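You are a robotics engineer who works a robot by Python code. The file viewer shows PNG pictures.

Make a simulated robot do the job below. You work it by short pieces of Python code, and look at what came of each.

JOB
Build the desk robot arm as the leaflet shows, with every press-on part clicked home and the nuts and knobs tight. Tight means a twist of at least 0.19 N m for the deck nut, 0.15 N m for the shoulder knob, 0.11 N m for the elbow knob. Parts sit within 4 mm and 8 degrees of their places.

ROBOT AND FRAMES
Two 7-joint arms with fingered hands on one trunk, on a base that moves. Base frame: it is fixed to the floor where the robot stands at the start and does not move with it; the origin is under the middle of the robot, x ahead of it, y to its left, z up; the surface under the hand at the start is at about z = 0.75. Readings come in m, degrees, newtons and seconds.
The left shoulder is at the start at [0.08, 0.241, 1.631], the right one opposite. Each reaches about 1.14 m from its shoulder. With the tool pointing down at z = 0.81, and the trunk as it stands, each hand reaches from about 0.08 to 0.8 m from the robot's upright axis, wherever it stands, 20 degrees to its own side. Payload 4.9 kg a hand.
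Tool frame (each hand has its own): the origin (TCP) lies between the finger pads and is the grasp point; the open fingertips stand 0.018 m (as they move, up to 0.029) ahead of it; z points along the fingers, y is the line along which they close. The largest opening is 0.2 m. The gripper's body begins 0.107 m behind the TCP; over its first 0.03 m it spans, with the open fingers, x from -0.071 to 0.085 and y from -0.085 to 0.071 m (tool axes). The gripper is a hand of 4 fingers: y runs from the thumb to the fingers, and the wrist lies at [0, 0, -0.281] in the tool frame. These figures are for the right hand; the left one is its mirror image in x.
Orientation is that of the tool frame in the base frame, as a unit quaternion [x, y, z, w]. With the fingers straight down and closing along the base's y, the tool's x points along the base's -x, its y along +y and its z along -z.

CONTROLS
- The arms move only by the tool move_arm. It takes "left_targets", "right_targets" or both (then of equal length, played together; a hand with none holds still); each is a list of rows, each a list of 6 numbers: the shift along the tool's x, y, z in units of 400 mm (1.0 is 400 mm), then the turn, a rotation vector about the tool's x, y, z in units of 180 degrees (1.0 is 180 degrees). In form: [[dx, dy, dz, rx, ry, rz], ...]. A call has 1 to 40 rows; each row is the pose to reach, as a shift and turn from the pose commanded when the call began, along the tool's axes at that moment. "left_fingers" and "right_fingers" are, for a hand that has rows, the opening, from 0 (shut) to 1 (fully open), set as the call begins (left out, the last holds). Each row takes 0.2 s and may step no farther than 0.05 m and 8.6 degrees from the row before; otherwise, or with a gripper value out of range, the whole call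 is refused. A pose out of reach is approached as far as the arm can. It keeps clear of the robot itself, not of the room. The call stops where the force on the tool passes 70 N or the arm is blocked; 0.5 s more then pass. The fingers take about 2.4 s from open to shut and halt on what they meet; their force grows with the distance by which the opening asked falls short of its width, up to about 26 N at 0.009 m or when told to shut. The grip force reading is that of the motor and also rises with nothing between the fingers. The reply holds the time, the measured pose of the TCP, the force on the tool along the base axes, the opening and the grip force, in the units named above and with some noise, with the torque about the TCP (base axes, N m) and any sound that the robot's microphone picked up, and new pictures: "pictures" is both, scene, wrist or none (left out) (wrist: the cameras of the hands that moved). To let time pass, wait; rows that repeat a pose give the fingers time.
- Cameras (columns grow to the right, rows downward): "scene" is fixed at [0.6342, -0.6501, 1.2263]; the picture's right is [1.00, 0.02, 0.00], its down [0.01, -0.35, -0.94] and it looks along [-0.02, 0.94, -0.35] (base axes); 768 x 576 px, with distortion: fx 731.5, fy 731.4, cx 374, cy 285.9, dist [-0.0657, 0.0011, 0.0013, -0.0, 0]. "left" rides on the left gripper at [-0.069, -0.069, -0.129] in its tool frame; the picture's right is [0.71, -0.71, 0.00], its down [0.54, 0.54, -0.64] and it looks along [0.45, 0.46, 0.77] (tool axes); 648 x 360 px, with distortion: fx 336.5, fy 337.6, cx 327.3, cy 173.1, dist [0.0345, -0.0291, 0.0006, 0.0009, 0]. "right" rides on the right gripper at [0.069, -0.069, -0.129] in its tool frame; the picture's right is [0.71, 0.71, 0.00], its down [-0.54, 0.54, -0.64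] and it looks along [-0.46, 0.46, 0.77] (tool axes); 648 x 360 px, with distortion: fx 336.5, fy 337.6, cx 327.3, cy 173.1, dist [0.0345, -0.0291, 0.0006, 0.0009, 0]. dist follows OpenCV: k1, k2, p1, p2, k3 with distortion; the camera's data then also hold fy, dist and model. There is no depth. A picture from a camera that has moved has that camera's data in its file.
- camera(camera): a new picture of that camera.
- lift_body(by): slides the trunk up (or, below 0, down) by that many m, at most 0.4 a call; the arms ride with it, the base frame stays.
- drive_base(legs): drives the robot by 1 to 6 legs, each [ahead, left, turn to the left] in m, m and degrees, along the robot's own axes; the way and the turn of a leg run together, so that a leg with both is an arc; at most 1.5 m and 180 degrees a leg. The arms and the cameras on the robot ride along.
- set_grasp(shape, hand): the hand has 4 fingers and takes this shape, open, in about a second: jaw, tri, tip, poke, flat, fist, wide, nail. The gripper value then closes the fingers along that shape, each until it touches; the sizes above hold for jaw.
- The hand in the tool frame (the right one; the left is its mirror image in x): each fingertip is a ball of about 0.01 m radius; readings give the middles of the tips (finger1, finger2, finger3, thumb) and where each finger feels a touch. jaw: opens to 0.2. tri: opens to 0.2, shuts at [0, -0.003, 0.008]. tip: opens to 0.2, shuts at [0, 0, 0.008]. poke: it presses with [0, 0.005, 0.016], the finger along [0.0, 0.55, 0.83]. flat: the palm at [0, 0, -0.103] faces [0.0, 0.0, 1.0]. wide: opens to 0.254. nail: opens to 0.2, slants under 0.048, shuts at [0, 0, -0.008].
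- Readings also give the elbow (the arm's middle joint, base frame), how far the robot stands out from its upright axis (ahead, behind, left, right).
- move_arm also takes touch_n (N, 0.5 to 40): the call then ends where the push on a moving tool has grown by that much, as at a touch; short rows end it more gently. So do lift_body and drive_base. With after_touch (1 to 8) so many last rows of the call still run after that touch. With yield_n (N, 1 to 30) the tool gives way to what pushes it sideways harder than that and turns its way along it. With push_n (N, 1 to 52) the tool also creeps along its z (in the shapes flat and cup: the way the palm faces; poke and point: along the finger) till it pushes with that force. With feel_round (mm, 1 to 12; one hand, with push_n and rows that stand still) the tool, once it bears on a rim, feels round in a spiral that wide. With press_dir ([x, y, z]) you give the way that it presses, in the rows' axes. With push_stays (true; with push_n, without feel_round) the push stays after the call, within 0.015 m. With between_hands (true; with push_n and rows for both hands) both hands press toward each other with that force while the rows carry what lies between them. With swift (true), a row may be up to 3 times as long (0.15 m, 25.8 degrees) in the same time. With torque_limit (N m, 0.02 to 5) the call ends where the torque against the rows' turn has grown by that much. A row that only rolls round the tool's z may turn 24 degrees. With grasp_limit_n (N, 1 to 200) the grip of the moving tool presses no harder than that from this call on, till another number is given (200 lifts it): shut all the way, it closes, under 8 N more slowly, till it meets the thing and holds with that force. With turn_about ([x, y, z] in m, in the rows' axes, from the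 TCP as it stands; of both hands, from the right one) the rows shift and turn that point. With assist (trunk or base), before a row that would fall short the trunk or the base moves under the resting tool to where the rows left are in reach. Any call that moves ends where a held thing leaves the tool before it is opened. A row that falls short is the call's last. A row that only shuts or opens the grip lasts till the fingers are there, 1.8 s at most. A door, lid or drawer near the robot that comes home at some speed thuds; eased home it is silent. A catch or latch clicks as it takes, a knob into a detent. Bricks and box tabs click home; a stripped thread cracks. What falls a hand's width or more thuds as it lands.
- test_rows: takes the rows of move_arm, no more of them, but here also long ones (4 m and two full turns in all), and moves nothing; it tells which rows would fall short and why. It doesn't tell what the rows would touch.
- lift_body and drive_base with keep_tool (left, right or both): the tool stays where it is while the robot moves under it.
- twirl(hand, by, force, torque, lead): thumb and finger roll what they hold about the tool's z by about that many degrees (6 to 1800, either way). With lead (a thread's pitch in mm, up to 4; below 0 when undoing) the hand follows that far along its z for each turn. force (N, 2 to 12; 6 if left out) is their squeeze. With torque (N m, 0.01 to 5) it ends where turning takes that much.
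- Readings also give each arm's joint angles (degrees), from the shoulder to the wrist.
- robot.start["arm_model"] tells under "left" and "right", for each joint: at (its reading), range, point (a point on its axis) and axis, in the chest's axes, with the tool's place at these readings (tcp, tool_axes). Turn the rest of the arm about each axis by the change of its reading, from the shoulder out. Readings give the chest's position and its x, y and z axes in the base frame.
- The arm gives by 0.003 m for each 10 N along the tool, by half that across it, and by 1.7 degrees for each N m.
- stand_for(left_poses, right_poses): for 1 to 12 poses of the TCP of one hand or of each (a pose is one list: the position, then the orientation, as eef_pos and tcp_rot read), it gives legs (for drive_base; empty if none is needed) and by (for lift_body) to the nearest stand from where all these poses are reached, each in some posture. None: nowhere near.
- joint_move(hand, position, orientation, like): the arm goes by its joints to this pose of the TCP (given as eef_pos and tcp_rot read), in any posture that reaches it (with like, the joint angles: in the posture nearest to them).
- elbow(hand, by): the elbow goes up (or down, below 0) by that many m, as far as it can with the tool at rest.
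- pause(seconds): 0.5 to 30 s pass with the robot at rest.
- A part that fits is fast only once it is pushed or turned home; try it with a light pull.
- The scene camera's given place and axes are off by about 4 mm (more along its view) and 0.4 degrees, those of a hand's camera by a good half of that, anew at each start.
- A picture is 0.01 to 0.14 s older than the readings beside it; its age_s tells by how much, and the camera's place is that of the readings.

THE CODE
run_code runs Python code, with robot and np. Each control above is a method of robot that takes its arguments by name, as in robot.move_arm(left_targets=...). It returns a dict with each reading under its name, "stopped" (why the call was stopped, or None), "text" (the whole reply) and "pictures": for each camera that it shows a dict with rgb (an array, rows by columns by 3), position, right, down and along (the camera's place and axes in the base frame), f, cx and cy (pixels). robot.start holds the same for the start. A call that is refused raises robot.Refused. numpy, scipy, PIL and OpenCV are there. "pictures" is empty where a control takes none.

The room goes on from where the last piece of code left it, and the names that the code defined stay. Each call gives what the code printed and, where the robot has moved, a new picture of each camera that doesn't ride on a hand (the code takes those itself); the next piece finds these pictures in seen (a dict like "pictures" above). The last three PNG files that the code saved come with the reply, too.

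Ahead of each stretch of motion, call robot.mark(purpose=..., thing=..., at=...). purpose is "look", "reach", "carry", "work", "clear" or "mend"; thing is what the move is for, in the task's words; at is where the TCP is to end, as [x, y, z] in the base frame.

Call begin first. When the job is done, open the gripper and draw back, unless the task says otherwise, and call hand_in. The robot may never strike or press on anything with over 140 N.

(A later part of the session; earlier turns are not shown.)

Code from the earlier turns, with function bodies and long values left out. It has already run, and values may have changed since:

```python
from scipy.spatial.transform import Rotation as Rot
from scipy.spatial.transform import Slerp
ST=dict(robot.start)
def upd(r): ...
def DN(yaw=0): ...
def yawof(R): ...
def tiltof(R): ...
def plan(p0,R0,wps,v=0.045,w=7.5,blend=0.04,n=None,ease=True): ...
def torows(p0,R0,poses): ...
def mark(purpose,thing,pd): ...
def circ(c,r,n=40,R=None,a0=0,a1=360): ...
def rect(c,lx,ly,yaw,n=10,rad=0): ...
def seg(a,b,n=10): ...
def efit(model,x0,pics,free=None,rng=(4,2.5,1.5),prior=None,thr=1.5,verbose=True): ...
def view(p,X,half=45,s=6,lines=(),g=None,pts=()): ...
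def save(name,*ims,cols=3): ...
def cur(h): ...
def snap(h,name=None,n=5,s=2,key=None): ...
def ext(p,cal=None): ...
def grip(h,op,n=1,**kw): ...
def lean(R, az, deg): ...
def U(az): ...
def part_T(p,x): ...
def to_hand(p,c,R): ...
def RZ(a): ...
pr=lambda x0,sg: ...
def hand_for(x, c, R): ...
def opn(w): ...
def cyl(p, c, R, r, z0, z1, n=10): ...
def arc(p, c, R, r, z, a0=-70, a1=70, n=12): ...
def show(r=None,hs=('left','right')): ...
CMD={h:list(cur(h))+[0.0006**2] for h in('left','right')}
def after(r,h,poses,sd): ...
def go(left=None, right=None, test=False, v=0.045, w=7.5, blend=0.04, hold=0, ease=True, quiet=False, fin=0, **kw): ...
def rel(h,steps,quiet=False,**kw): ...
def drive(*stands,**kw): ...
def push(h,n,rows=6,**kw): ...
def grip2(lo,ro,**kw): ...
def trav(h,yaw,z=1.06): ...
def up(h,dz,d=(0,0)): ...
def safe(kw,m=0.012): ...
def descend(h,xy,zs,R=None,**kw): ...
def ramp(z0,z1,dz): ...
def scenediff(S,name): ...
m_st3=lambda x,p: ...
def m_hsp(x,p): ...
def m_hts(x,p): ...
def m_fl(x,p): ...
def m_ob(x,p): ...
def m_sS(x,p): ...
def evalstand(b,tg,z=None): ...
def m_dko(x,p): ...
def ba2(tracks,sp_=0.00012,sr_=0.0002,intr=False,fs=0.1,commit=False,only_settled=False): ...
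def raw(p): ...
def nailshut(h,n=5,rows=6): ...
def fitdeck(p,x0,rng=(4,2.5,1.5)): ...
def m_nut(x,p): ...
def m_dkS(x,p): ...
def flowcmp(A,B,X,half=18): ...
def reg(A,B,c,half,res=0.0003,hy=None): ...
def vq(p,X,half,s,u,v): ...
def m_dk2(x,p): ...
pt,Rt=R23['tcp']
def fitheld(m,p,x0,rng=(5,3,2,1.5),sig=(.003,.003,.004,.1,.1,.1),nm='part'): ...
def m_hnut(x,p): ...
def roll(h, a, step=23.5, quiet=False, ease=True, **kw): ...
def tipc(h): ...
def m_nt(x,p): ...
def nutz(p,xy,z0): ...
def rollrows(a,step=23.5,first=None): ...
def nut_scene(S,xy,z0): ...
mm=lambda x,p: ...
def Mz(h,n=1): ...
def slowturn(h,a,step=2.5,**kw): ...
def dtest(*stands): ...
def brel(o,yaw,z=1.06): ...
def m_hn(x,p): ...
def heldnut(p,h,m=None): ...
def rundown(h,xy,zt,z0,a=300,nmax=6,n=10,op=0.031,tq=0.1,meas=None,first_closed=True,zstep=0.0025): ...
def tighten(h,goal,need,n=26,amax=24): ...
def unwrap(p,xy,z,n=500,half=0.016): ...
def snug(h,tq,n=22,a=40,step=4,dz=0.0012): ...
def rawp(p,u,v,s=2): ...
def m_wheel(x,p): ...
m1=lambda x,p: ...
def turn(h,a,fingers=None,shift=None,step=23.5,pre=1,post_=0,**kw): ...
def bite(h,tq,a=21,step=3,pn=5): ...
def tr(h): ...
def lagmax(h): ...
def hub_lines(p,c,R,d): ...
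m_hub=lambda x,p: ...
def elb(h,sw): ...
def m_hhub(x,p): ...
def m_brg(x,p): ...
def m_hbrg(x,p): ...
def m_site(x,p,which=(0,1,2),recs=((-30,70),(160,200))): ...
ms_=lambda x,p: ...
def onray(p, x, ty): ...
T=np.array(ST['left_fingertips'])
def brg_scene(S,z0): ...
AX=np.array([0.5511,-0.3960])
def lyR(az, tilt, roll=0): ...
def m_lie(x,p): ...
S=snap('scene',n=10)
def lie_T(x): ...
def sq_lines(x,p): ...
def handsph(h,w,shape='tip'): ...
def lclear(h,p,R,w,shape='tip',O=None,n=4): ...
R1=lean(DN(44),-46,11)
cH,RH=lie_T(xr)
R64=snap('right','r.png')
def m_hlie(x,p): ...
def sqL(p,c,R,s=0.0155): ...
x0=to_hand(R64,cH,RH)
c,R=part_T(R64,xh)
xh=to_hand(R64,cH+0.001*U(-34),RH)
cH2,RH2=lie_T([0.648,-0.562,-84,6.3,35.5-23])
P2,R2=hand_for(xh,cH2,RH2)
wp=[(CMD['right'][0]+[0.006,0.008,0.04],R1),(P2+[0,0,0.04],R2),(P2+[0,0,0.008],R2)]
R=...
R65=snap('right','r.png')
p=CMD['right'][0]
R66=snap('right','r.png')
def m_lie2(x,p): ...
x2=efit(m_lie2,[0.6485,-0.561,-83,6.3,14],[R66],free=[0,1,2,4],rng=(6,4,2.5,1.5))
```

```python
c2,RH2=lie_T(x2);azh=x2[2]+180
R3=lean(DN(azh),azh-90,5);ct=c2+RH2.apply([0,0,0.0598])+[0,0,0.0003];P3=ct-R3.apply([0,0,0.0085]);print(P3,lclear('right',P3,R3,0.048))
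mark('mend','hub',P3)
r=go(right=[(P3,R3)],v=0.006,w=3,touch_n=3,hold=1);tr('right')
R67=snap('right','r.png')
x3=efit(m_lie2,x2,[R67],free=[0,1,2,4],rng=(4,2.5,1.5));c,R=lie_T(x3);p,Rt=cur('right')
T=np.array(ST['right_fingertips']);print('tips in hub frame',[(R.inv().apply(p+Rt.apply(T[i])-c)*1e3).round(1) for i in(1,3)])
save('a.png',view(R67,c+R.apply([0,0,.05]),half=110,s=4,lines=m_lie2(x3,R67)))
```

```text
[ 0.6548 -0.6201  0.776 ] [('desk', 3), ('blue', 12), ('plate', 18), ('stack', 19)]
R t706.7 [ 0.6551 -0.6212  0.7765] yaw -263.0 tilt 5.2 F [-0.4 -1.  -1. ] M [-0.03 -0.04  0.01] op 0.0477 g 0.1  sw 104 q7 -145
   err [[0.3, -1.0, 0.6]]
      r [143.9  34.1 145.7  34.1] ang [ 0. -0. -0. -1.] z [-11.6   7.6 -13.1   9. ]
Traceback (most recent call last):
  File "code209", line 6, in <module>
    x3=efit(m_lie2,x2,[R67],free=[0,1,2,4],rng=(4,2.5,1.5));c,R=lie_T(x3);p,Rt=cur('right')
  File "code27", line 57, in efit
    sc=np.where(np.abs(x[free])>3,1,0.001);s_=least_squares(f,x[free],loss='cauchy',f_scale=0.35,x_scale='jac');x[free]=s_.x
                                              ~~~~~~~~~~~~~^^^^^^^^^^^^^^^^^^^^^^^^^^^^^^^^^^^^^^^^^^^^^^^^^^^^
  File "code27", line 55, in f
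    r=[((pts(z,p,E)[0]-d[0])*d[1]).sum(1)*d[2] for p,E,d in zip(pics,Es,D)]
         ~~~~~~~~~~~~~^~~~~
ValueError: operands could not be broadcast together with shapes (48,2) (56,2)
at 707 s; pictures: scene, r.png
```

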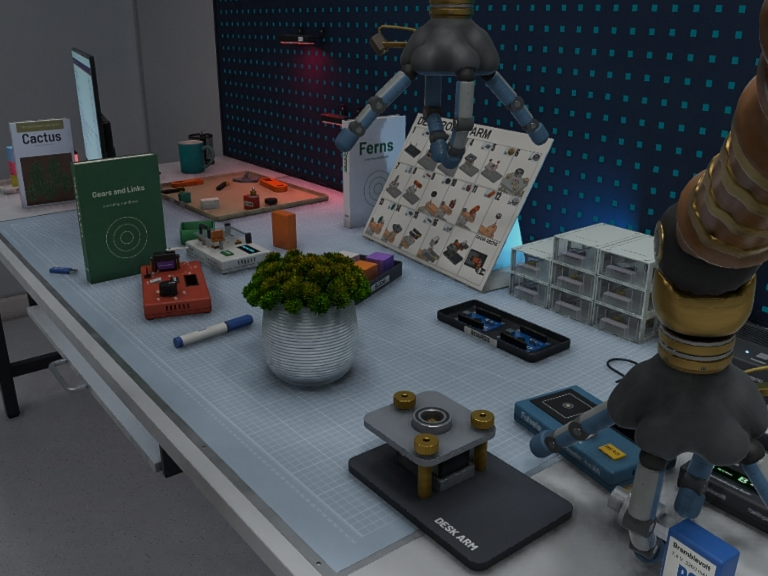

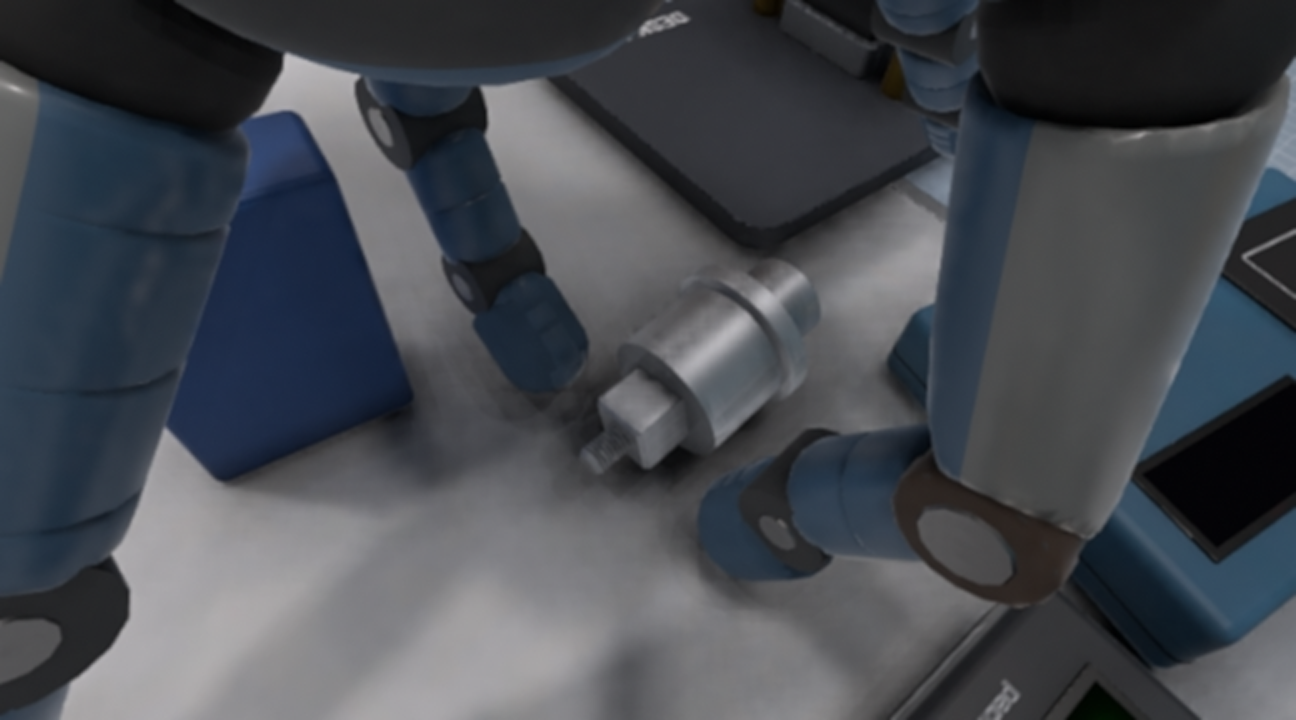

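```python
def fixL(p,c,R,fn):
    return [R.inv().apply(l-c) for l in fn(p,c,R)]
SQ=fixL(R67,*lie_T(x2),sqL)
def m_lie3(x,p):
    c,R=lie_T(x);return cyl(p,c,R,0.018,0.030,0.047,5)+[arc(p,c,R,0.018,0.049,-70,70,10),arc(p,c,R,0.018,0.022,-50,50,10),arc(p,c,R,0.0115,0,-40,40,8)]+[c+R.apply(l) for l in SQ]
x3=efit(m_lie3,x2,[R67],free=[0,1,2,4],rng=(4,2.5,1.5));c,R=lie_T(x3);p,Rt=cur('right')
T=np.array(ST['right_fingertips']);print('tips in hub frame',[(R.inv().apply(p+Rt.apply(T[i])-c)*1e3).round(1) for i in(1,3)])
save('a.png',view(R67,c+R.apply([0,0,.05]),half=110,s=4,lines=m_lie3(x3,R67),pts=[p+Rt.apply(T[i]) for i in(1,3)]))
```

```text
fit [  0.6482  -0.5611 -84.4603   6.3     10.1561] n 52/58 med 0.19 px
tips in hub frame [array([ -4.6, -31.9,  61.9]), array([ 3. , 35.9, 59. ])]
at 707 s; pictures: a.png
```

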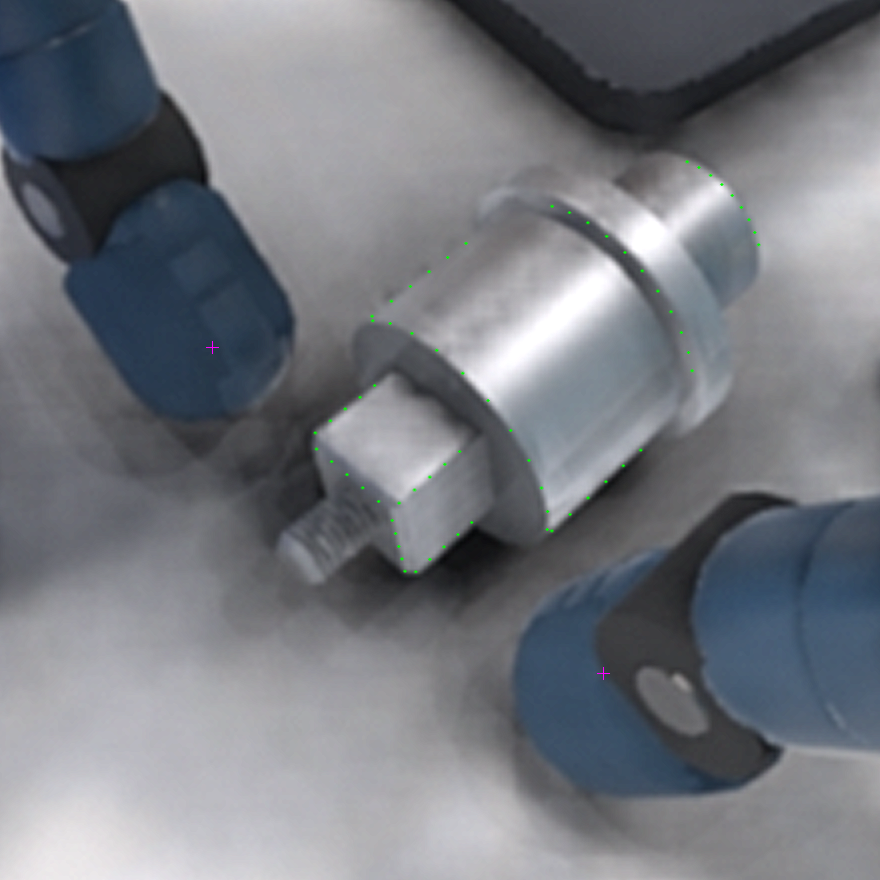

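```python
d=0.0012*U(95.5)-0.0015*U(5.5)
r=rel('right',[np.r_[d*.5,0,0,-.8],np.r_[d,0,0,-1.5]]+[np.r_[d,0,0,-1.5]]*2,right_fingers=opn(0.022),grasp_limit_n=2)
r=grip('right',0.0,n=2,grasp_limit_n=2);tr('right')
R68=snap('right','r.png')
x4=efit(m_lie3,x3,[R68],free=[0,1,2,4],rng=(4,2.5,1.5));c,R=lie_T(x4);p,Rt=cur('right')
T=np.array(ST['right_fingertips']);print('tips in hub frame',[(R.inv().apply(p+Rt.apply(T[i])-c)*1e3).round(1) for i in(1,3)])
save('a.png',view(R68,c+R.apply([0,0,.05]),half=110,s=4,lines=m_lie3(x4,R68),pts=[p+Rt.apply(T[i]) for i in(1,3)]))
```

```text
R t708.0 [ 0.6539 -0.6205  0.7752] yaw -264.4 tilt 5.1 F [-0.1  0.2 -0.2] M [0.01 0.04 0.03] op 0.0245 g 1.5  sw 104 q7 -144
R t708.9 [ 0.6539 -0.6206  0.7757] yaw -264.4 tilt 5.1 F [ 0.4 -0.1  0.4] M [ 0.    0.   -0.02] op 0.0096 g 1.6 touch - (-0.7,8.5,8.1) - (0.4,-8.7,8.7) sw 104 q7 -144
      r [143.2  16.4 144.8  15.9] ang [ 0. -1.  0. -3.] z [-10.3   8.3 -12.7   8.5]
fit [  0.6485  -0.563  -83.5207   6.3     11.3085] n 45/58 med 0.32 px
tips in hub frame [array([ -1.8, -16.7,  58.3]), array([ 1.9, 15.4, 57.4])]
at 709 s; pictures: scene, r.png, a.png
```

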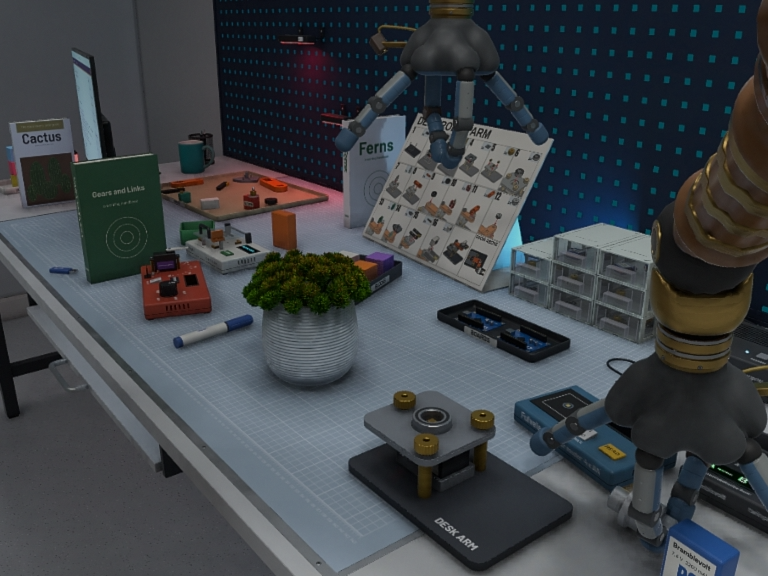

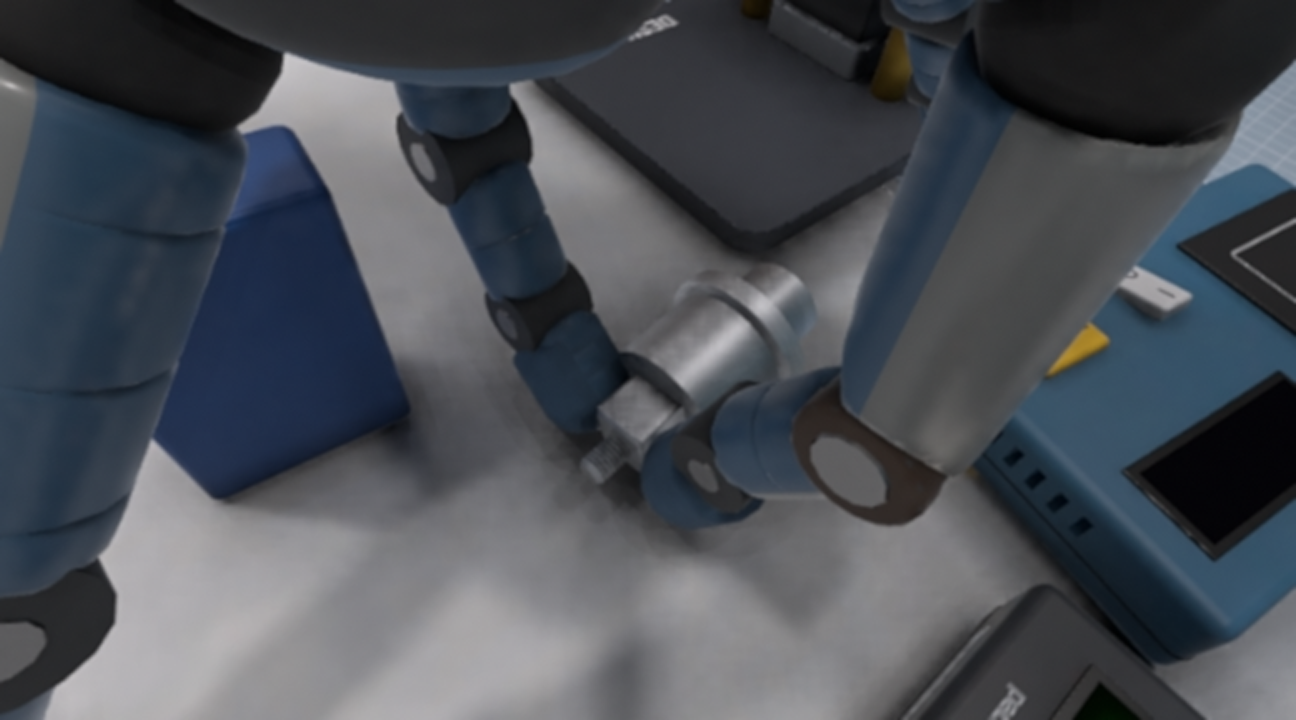

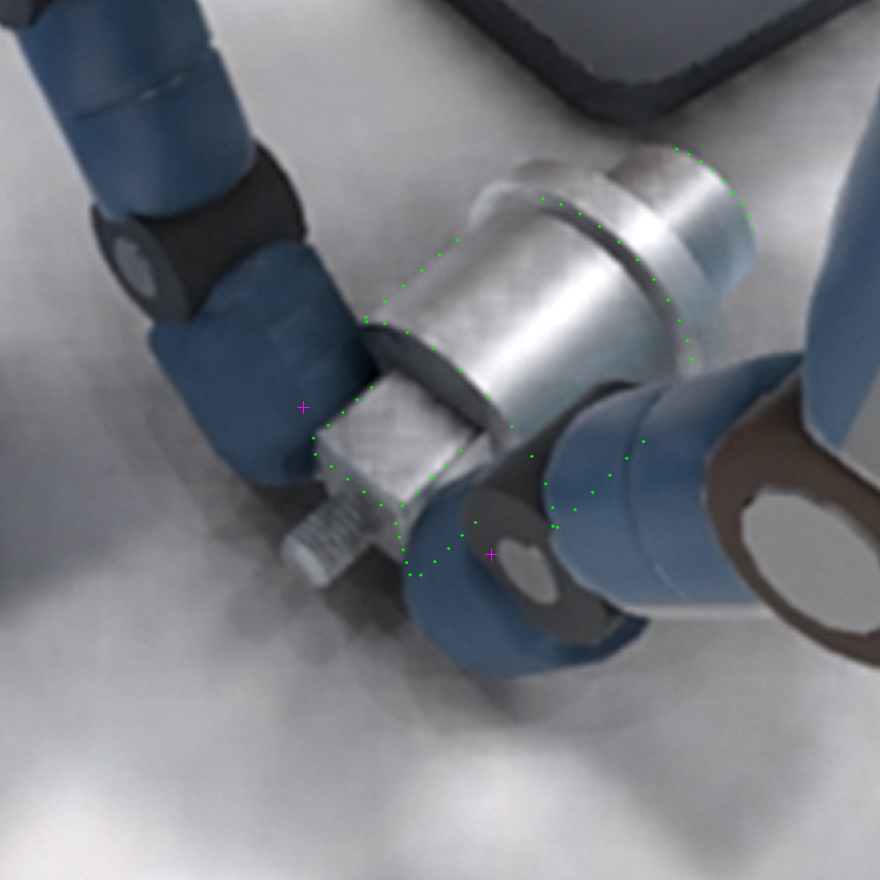

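```python
sp=0.058
def arcpt(th):
    t=np.radians(th);t0=np.arctan2(0.0095,0.0168)
    f=lambda t:((sp-0.0168)*np.cos(t)-0.021*np.sin(t),(sp-0.0168)*np.sin(t)+0.021*np.cos(t))
    g=lambda t:(sp*np.cos(t)-0.0115*np.sin(t),sp*np.sin(t)+0.0115*np.cos(t))
    if t<=t0: return np.array(f(t))
    return np.array(g(t))+[f(t0)[0]-g(t0)[0],0]
a0=arcpt(-6.3);p0,R0=CMD['right'][:2];ct0=p0+R0.apply([0,0,0.0085]);u=U(95.5)
ths=[-4,0,5,11,17,23,29,35,41,47,53,59,65,71,77,82,86,89,90];poses=[]
sl=Slerp([0,1],Rot.concatenate([R0,DN(93)]))
for i,th in enumerate(ths):
    a=arcpt(th)-a0;R=sl([min(1,(i+1)/9)])[0];poses.append((ct0-a[0]*u+[0,0,a[1]]-R.apply([0,0,0.0085]),R))
print(poses[-1][0],lclear('right',*poses[-1],0.012))
mark('mend','hub',poses[-1][0])
r=upd(robot.move_arm(right_targets=torows(p0,R0,poses)));after(r,'right',poses,0.0008);show(r,('right',));tr('right')
R69=snap('right','r.png');S2=snap('scene')
save('a.png',view(S2,(0.647,-0.548,0.79),half=50,s=8))
```

```text
[ 0.6473 -0.5462  0.8175] [('reader', 23), ('deck', 24), ('n1', 29), ('read', 31)]
R t713.1 [ 0.6481 -0.5439  0.8204] yaw -267.0 tilt 0.2 F [ 0.6 -1.   4.4] M [ 0.02 -0.08 -0.01] op 0.0131 g 2.1 touch - (-2.0,9.8,11.5) - (-4.3,-12.9,14.2) sw 101 q7 -134
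      r [135.1  15.8 138.6  15.5] ang [-0.  5. -0.  0.] z [-3.9  7.4 -5.4  8.6]
at 713 s; pictures: scene, r.png, a.png
```

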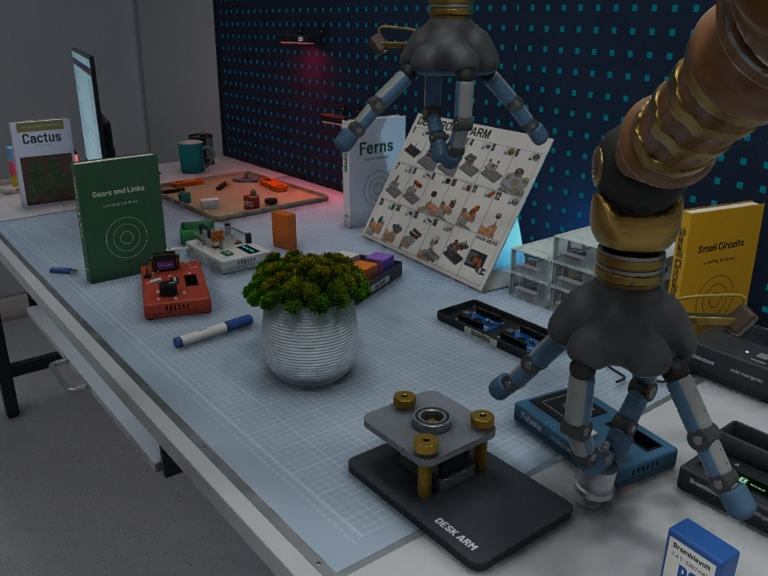

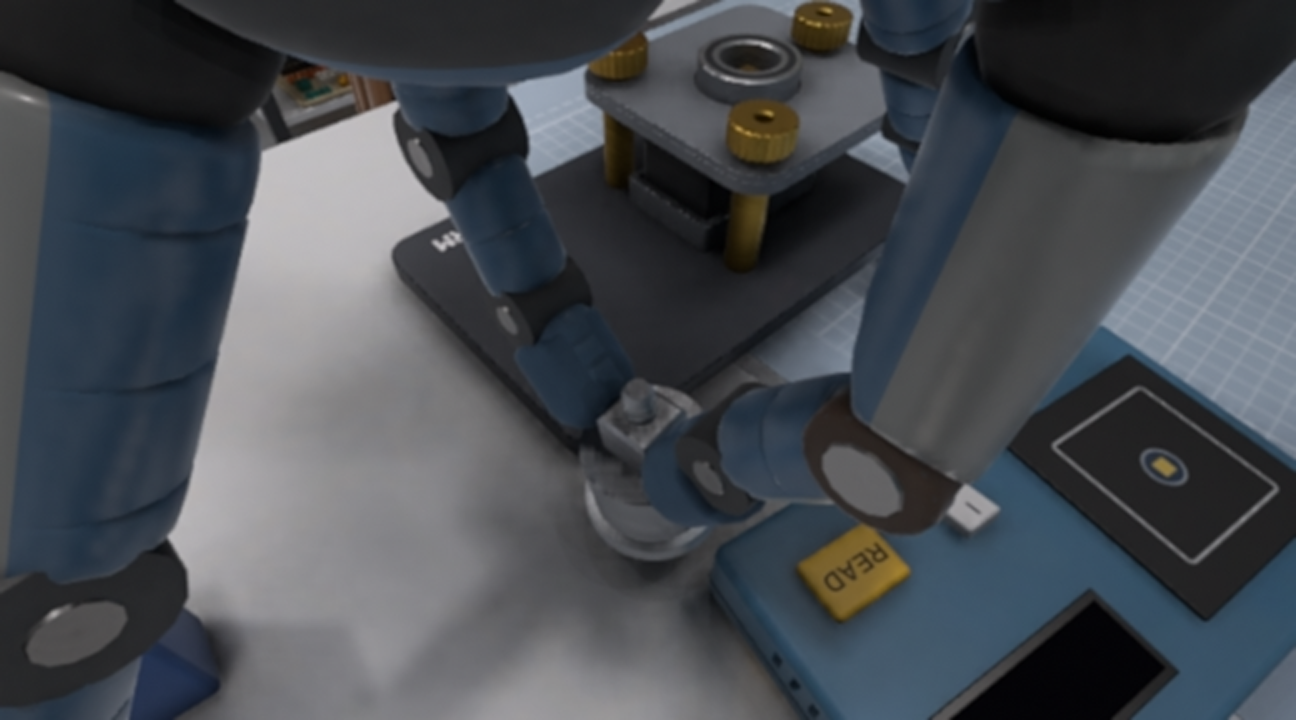

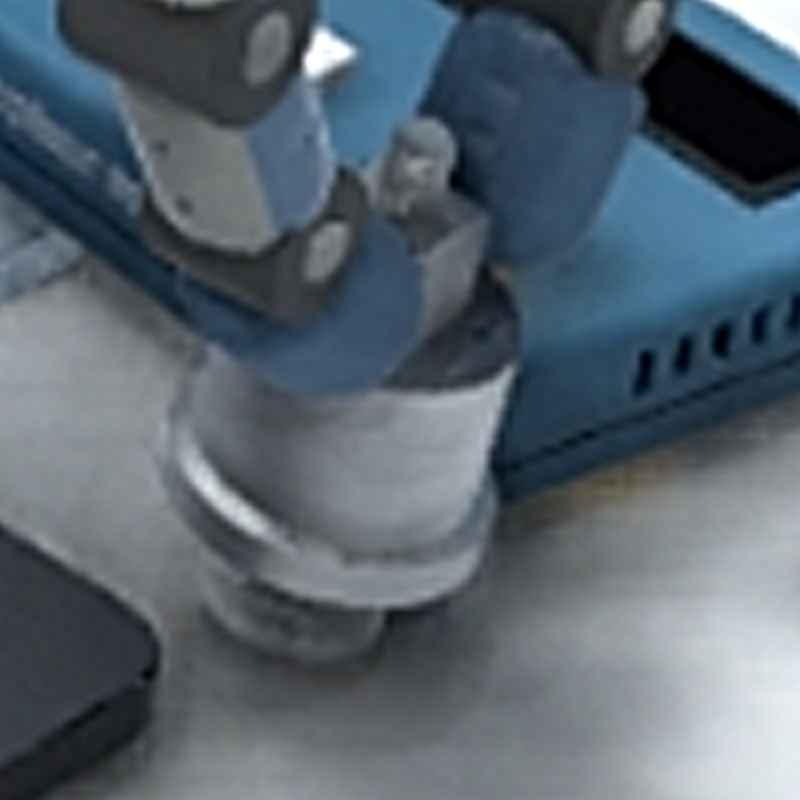

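```python
def wT(x): return np.array(x[:3]),Rot.from_rotvec([x[3],x[4],0])*RZ(x[5])
def m_up(x,p):
    c,R=wT(x)
    if p['cam']=='scene':
        return [cyl(p,c,R,0.018,0.027,0.046,6)[1],cyl(p,c,R,0.018,0.026,0.036,3)[0],arc(p,c,R,0.021,0.0168,-75,75,12),arc(p,c,R,0.0115,0,-70,70,10),arc(p,c,R,0.018,0.049,10,110,8),c+R.apply(circ((0,0,0.0753),0.0028,10))]
    return [arc(p,c,R,0.021,0.0168,-75,30,12),arc(p,c,R,0.018,0.049,-60,0,6),c+R.apply(circ((0,0,0.0753),0.0028,10))]+[c+R.apply(l) for l in rect((0,0,0.0645),.0155,.0155,0,4,0.002)]
x0=np.array([0.647,-0.540,0.7515,0.08,0,3])
xa=efit(m_up,x0,[S2],free=[0,1,3,4],rng=(5,3,2,1.5));xb=efit(m_up,xa,[R69],free=[0,1,3,4,5],rng=(6,4,2,1.5))
print(np.degrees(wT(xa)[1].apply([0,0,1])[:2]),np.degrees(wT(xb)[1].apply([0,0,1])[:2]))
save('a.png',view(S2,(0.647,-0.548,0.79),half=50,s=8,lines=m_up(xa,S2)),view(R69,(0.647,-0.545,0.80),half=66,s=6,lines=m_up(xb,R69)))
```

```text
fit [ 0.6485 -0.5348  0.7515  0.1268  0.0304  3.    ] n 48/49 med 0.15 px
fit [ 0.6445 -0.5324  0.7515  0.1274  0.0858 -7.2613] n 31/44 med 0.13 px
[ 1.7368 -7.243 ] [ 4.896  -7.2724]
at 713 s; pictures: a.png
```

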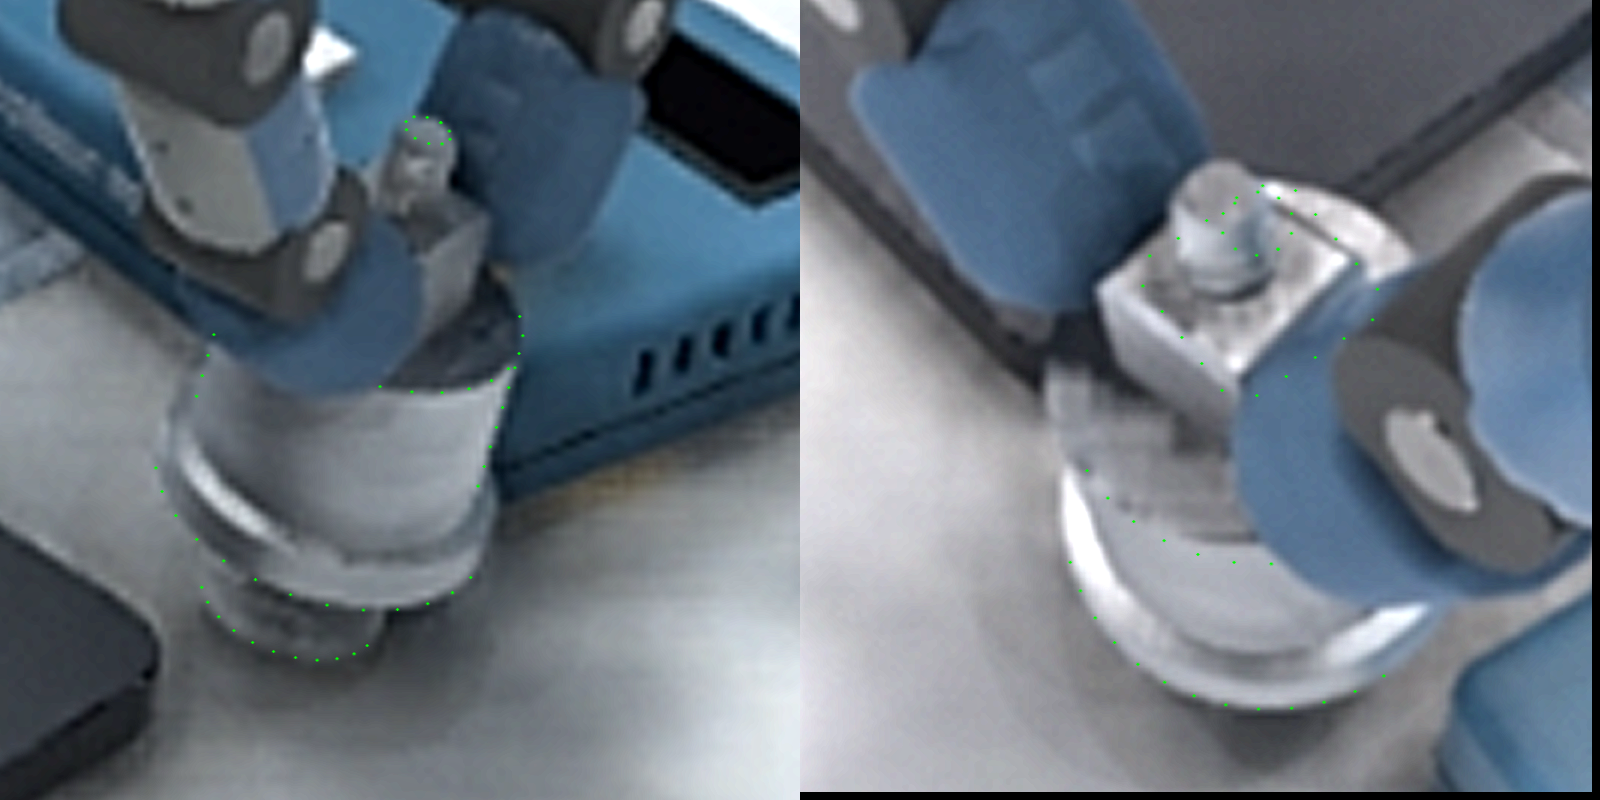

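```python
r=rel('right',[(-0.0003,0.002,0.0003),(-0.0007,0.005,0.0005),(-0.001,0.007,0.0005),(-0.001,0.0072,0.0005)])
S2=snap('scene');xa=efit(m_up,[0.6485,-0.5348,0.7507,0.02,0.01,3],[S2],free=[0,1,3,4],rng=(5,3,2,1.5));print(np.degrees(wT(xa)[1].apply([0,0,1])[:2]))
R70=snap('right');tr('right')
save('a.png',view(S2,(0.647,-0.54,0.79),half=50,s=8,lines=m_up(xa,S2)),view(R70,(0.647,-0.535,0.80),half=66,s=6,lines=m_up(xa,R70)))
```

```text
R t714.0 [ 0.6466 -0.5368  0.8188] yaw -267.1 tilt 0.2 F [0.9 0.3 2.4] M [-0.01 -0.07  0.01] op 0.0132 g 2.1 touch - (-0.1,8.7,8.7) - (-1.8,-11.1,11.8) sw 100 q7 -133
fit [ 0.6477 -0.535   0.7507  0.0169 -0.0069  3.    ] n 47/49 med 0.13 px
[-0.3957 -0.9699]
      r [135.1  16.5 138.6  15.5] ang [-0. -1. -0.  0.] z [-3.9  8.5 -5.4  8.6]
at 714 s; pictures: scene, a.png
```

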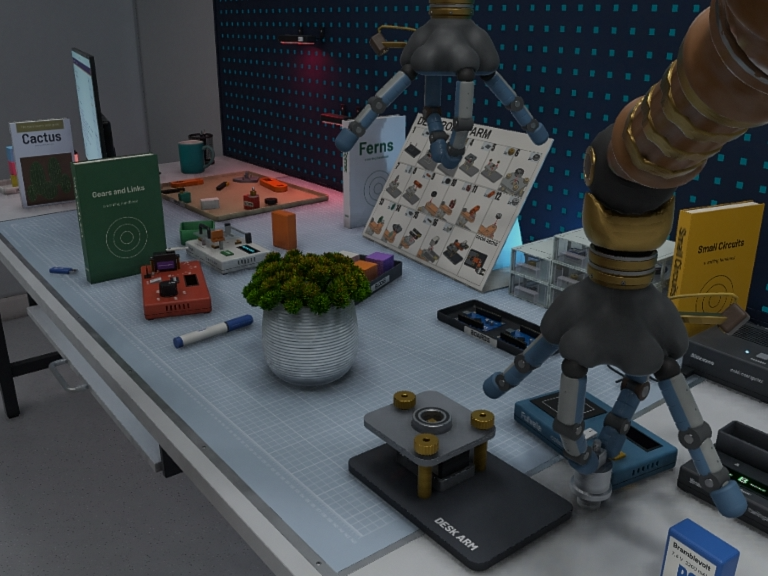

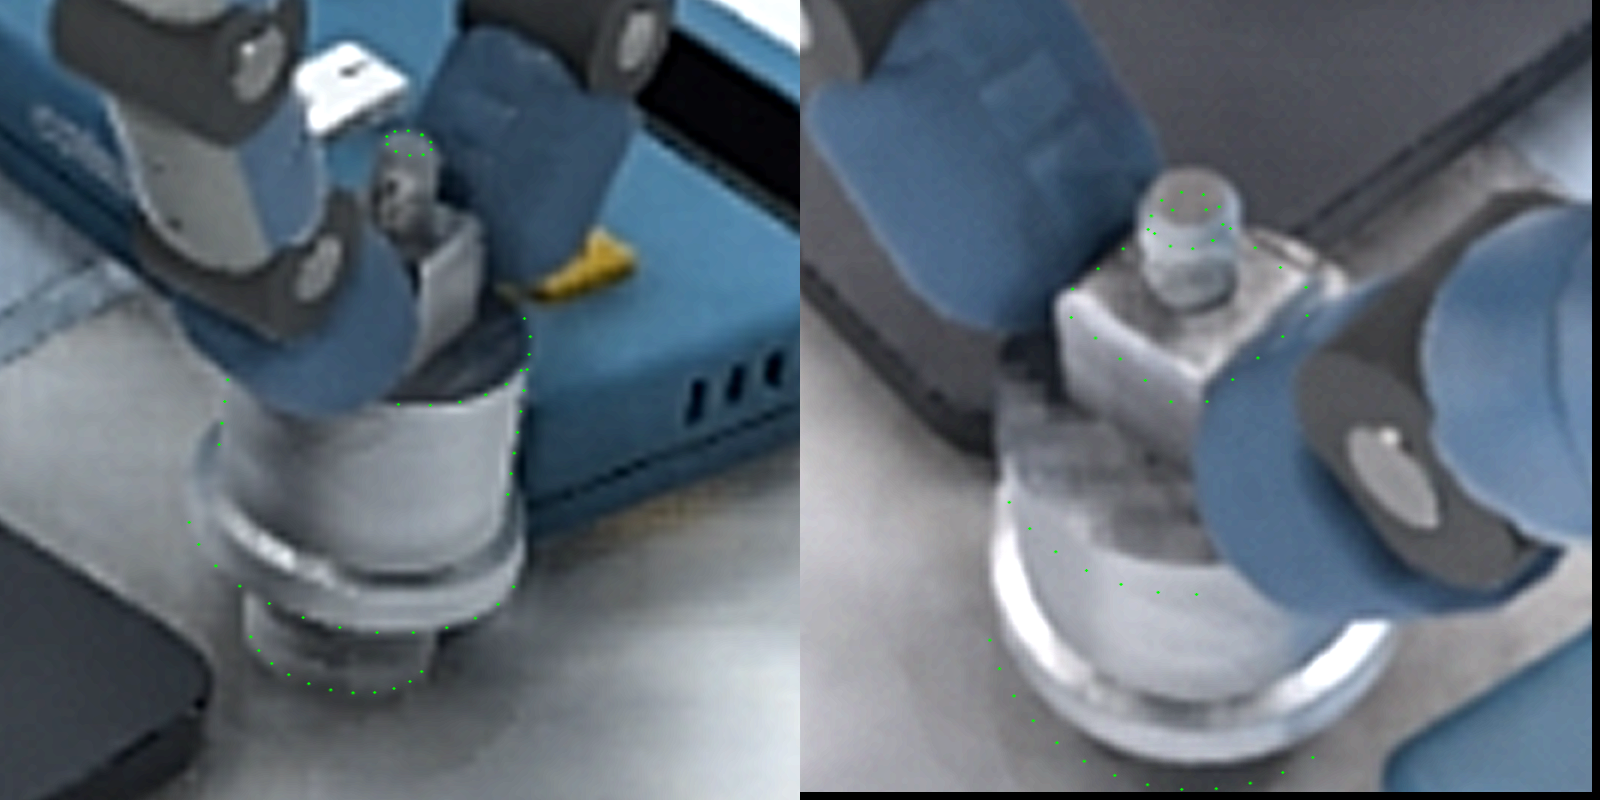

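```python
r=grip('right',0.0,n=2,grasp_limit_n=16);tr('right')
R71=snap('right',n=8);S2=snap('scene')
xa=efit(m_up,xa,[S2],free=[0,1,3,4],rng=(3,2,1.5));print(np.degrees(wT(xa)[1].apply([0,0,1])[:2]))
def m_uph(x,p):
    c,R=wT(x)
    return [arc(p,c,R,0.021,0.0168,-70,45,12),arc(p,c,R,0.018,0.022,-60,45,10),arc(p,c,R,0.018,0.049,-60,0,6),c+R.apply(circ((0,0,0.0753),0.0032,10))]+[c+R.apply(l) for l in rect((0,0,0.0648),.0150,.0150,0,4,0.002)]
xb=efit(m_uph,[0.6462,-0.5335,0.7505,0,0,-2],[R71],free=[0,1,5],rng=(6,4,2,1.5))
xc=efit(m_uph,xb,[R71],free=[0,1,2,3,4,5],rng=(2,1.5));print(np.degrees(wT(xc)[1].apply([0,0,1])[:2]))
print(cur('right')[0],ms_)
save('a.png',view(R71,(0.647,-0.535,0.80),half=66,s=6,lines=m_uph(xb,R71)),view(R71,(*AX[:2],0.82),half=40,s=10,lines=rect((*AX[:2],0.818),0.008,0.008,0,3)))
```

```text
R t714.9 [ 0.647  -0.5396  0.819 ] yaw -267.1 tilt 0.2 F [0.3 0.3 1.4] M [-0.02 -0.06 -0.01] op 0.0132 g 15.7 touch - (-0.7,8.8,6.9) - (-0.1,-7.4,7.3) sw 100 q7 -133
      r [130.   15.6 132.3  13.8] ang [ 0.  2.  0. -5.] z [-0.1  8.3 -1.3  7.4]
fit [ 0.6479 -0.535   0.7507  0.0305 -0.024   3.    ] n 49/49 med 0.18 px
[-1.3773 -1.7498]
fit [ 6.4670e-01 -5.3490e-01  7.5050e-01  0.0000e+00  0.0000e+00  5.4202e+10] n 34/54 med 0.45 px
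fit [ 6.4670e-01 -5.3490e-01  7.5050e-01  0.0000e+00  0.0000e+00  5.4202e+10] n 34/54 med 0.45 px
[0. 0.]
[ 0.647  -0.5396  0.819 ] <function <lambda> at 0x7fc11725e980>
at 715 s; pictures: scene, a.png
```

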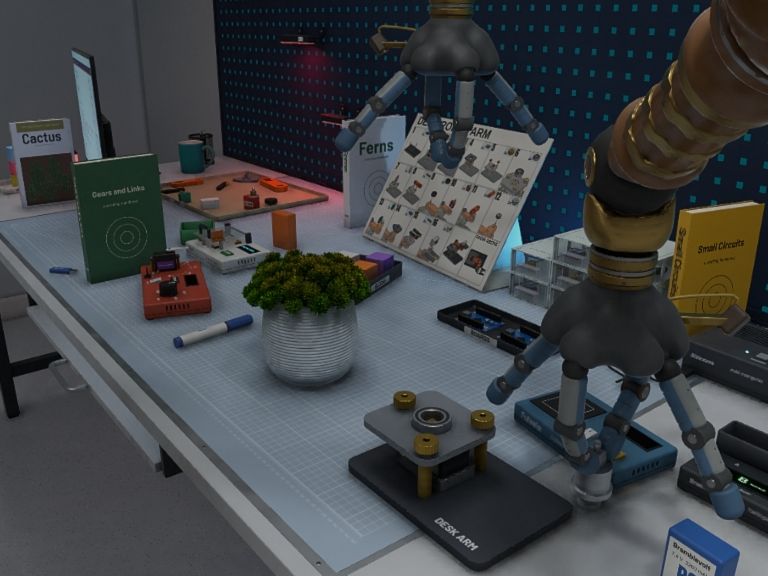

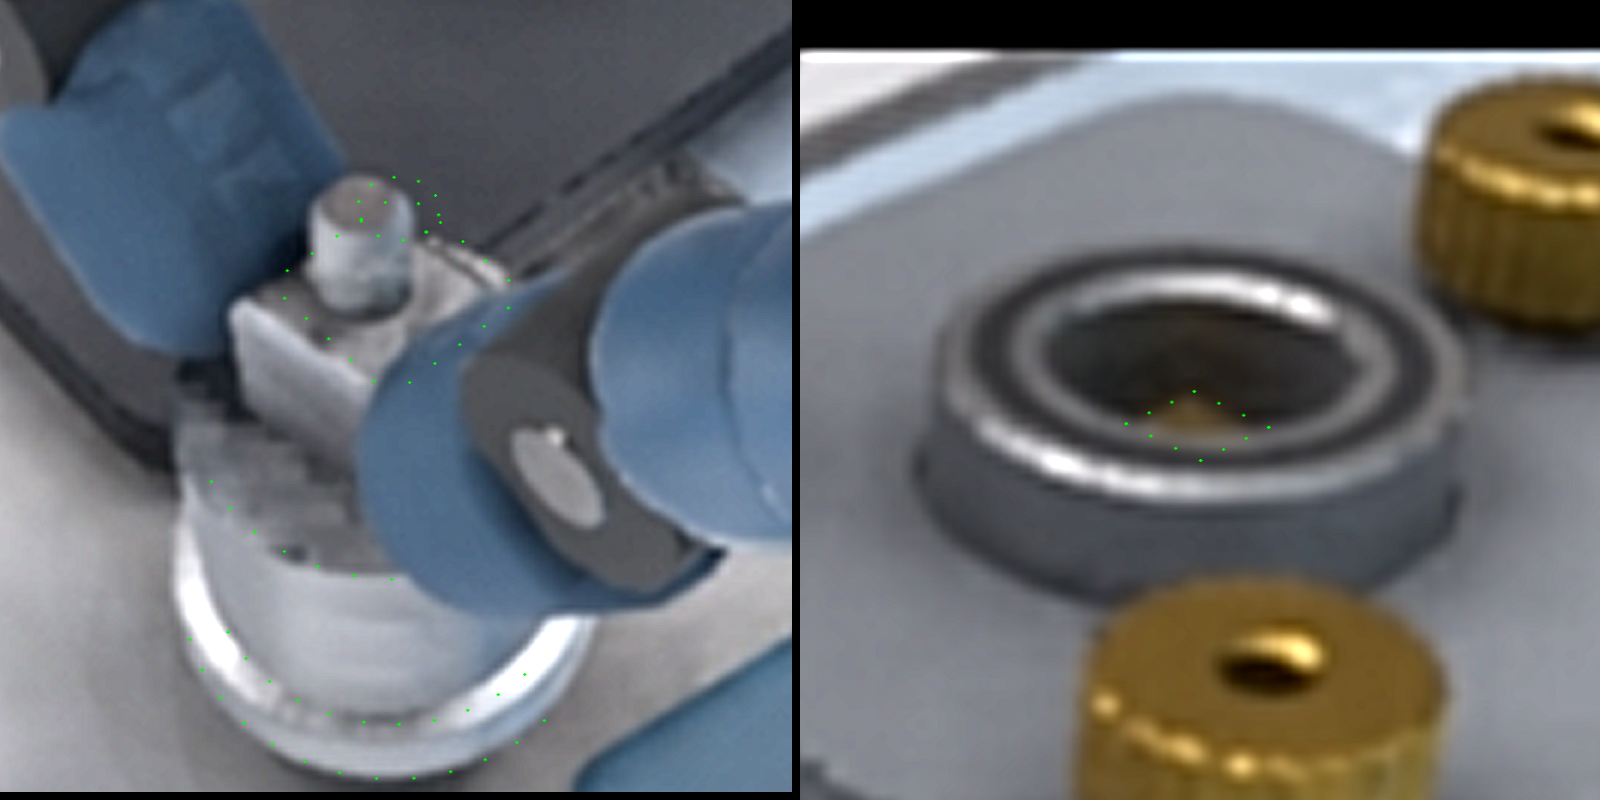

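```python
def hubL(p,c,R):
    return [arc(p,c,R,0.021,0.0168,-70,45,12),arc(p,c,R,0.018,0.022,-60,45,10),arc(p,c,R,0.018,0.049,-60,0,6),c+R.apply(circ((0,0,0.0753),0.003,8,a0=30,a1=250))]+cyl(p,c,R,0.003,0.067,0.073,3)+[c+R.apply(l) for l in rect((0,0,0.0648),.0150,.0150,0,4,0.002)]
m_hh=lambda x,p:hubL(p,*part_T(p,x))
x0=to_hand(R71,np.array([0.6467,-0.5349,0.7507]),Rot.from_rotvec([0.03,-0.024,0])*RZ(-3))
xh=fitheld(m_hh,R71,x0,rng=(5,3,2,1.5),sig=(.002,.002,.002,.1,.1,.1),nm='hub')
save('a.png',view(R71,(0.647,-0.535,0.80),half=66,s=8,lines=m_hh(xh,R71)))
```

```text
hub [ 0.6472 -0.5347  0.7508] axis [-2.3 -1.9] yaw 0.2 in hand [-4.7 -0.5 68.2]
at 715 s; pictures: a.png
```

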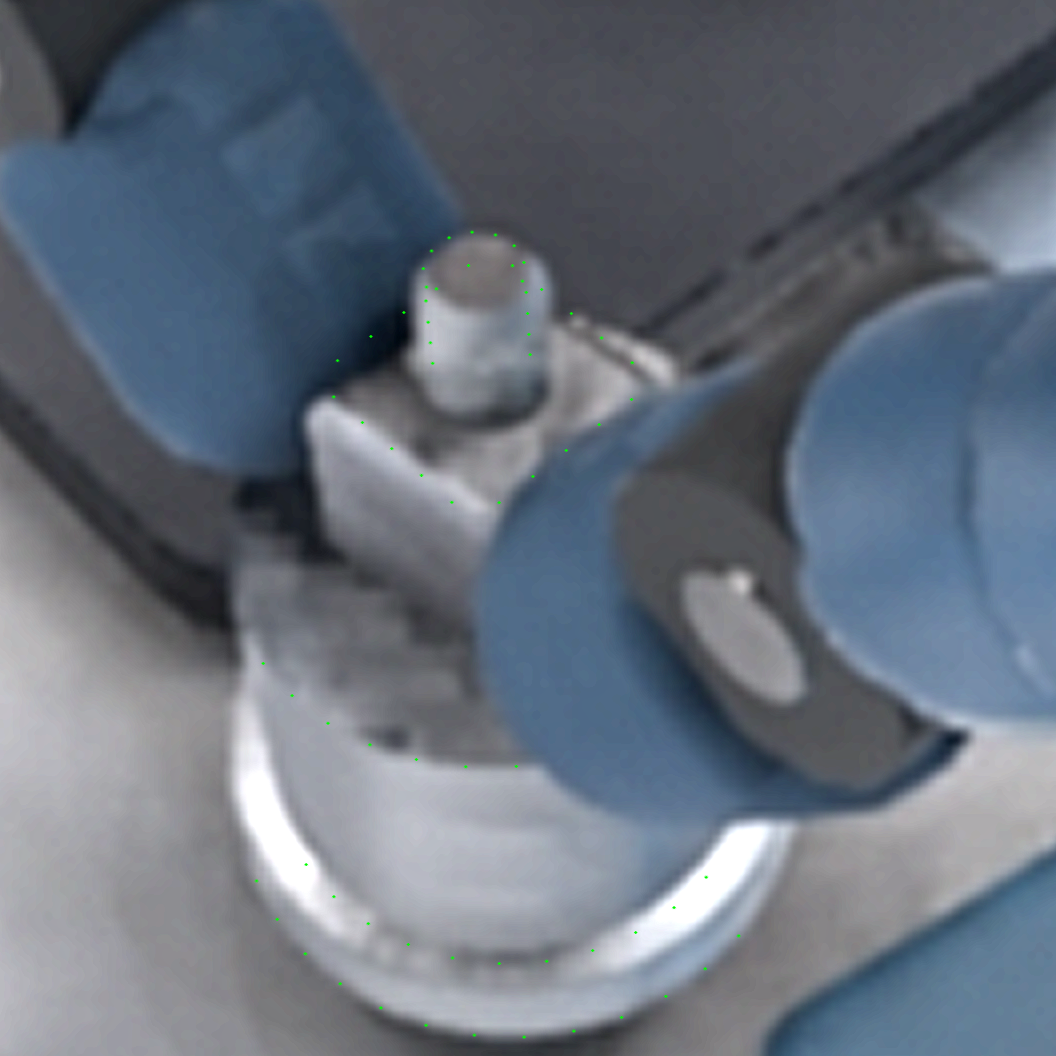

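```python
axy=np.array([0.5511,-0.3962])
Pa,Ra=hand_for(xh,[*axy,0.831],RZ(0));print(Pa,yawof(Ra),tiltof(Ra))
p0=CMD['right'][0]
wp=[(np.r_[p0[:2]+[-0.003,0],0.918],CMD['right'][1]),(Pa+[0,0,0.02],Ra),(Pa,Ra)]
go(right=wp,test=True)
mark('carry','hub',Pa-[0,0,0.025])
r=go(right=wp,v=0.025,blend=0.025,fin=1,hold=1);tr('right')
R72=snap('right','r.png',n=8);S2=snap('scene',n=8)
def hubL(p,c,R):
    return [arc(p,c,R,0.021,0.0168,-70,45,12),arc(p,c,R,0.018,0.022,-60,45,10),arc(p,c,R,0.018,0.049,-60,0,6)]+cyl(p,c,R,0.004,0.067,0.073,3)+[c+R.apply(l) for l in rect((0,0,0.064),.0155,.0155,0,4,0.002)]
xh=fitheld(m_hh,R72,xh,rng=(4,3,2,1.5),sig=(.002,.002,.001,.1,.1,.1),nm='hub')
c,R=part_T(R72,xh);xs=efit(m_up,np.r_[c,0,0,0],[S2],free=[0,1,3,4],rng=(4,3,2,1.5));print(np.degrees(wT(xs)[1].apply([0,0,1])[:2]))
save('a.png',view(R72,c+[0,0,0.03],half=80,s=6,lines=m_hh(xh,R72)),view(S2,c+[0,0,0.02],half=48,s=10,lines=m_up(xs,S2)))
```

```text
[ 0.5536 -0.3989  0.8993] -267.4193970362437 2.951303897895128
9 every row is in reach
R t718.4 [ 0.5533 -0.3979  0.8998] yaw -267.4 tilt 2.8 F [-0.3 -0.1 -1.2] M [-0.03  0.04 -0.03] op 0.0131 g 15.6 touch - (0.0,9.1,6.9) - (0.1,-6.6,7.0) sw 95 q7 -107
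   err [[-0.3, 0.9, 0.5]]
      r [114.8  15.6 114.8  13.8] ang [ 0.  2.  0. -5.] z [6.3 8.3 7.5 7.4]
hub [ 0.5518 -0.3957  0.8315] axis [-1.9  1.1] yaw 2.2 in hand [-4.2 -1.5 68.2]
fit [ 0.5509 -0.3978  0.8315 -0.0185  0.034   0.    ] n 45/49 med 0.18 px
[1.9492 1.0606]
at 718 s; pictures: scene, r.png, a.png
```

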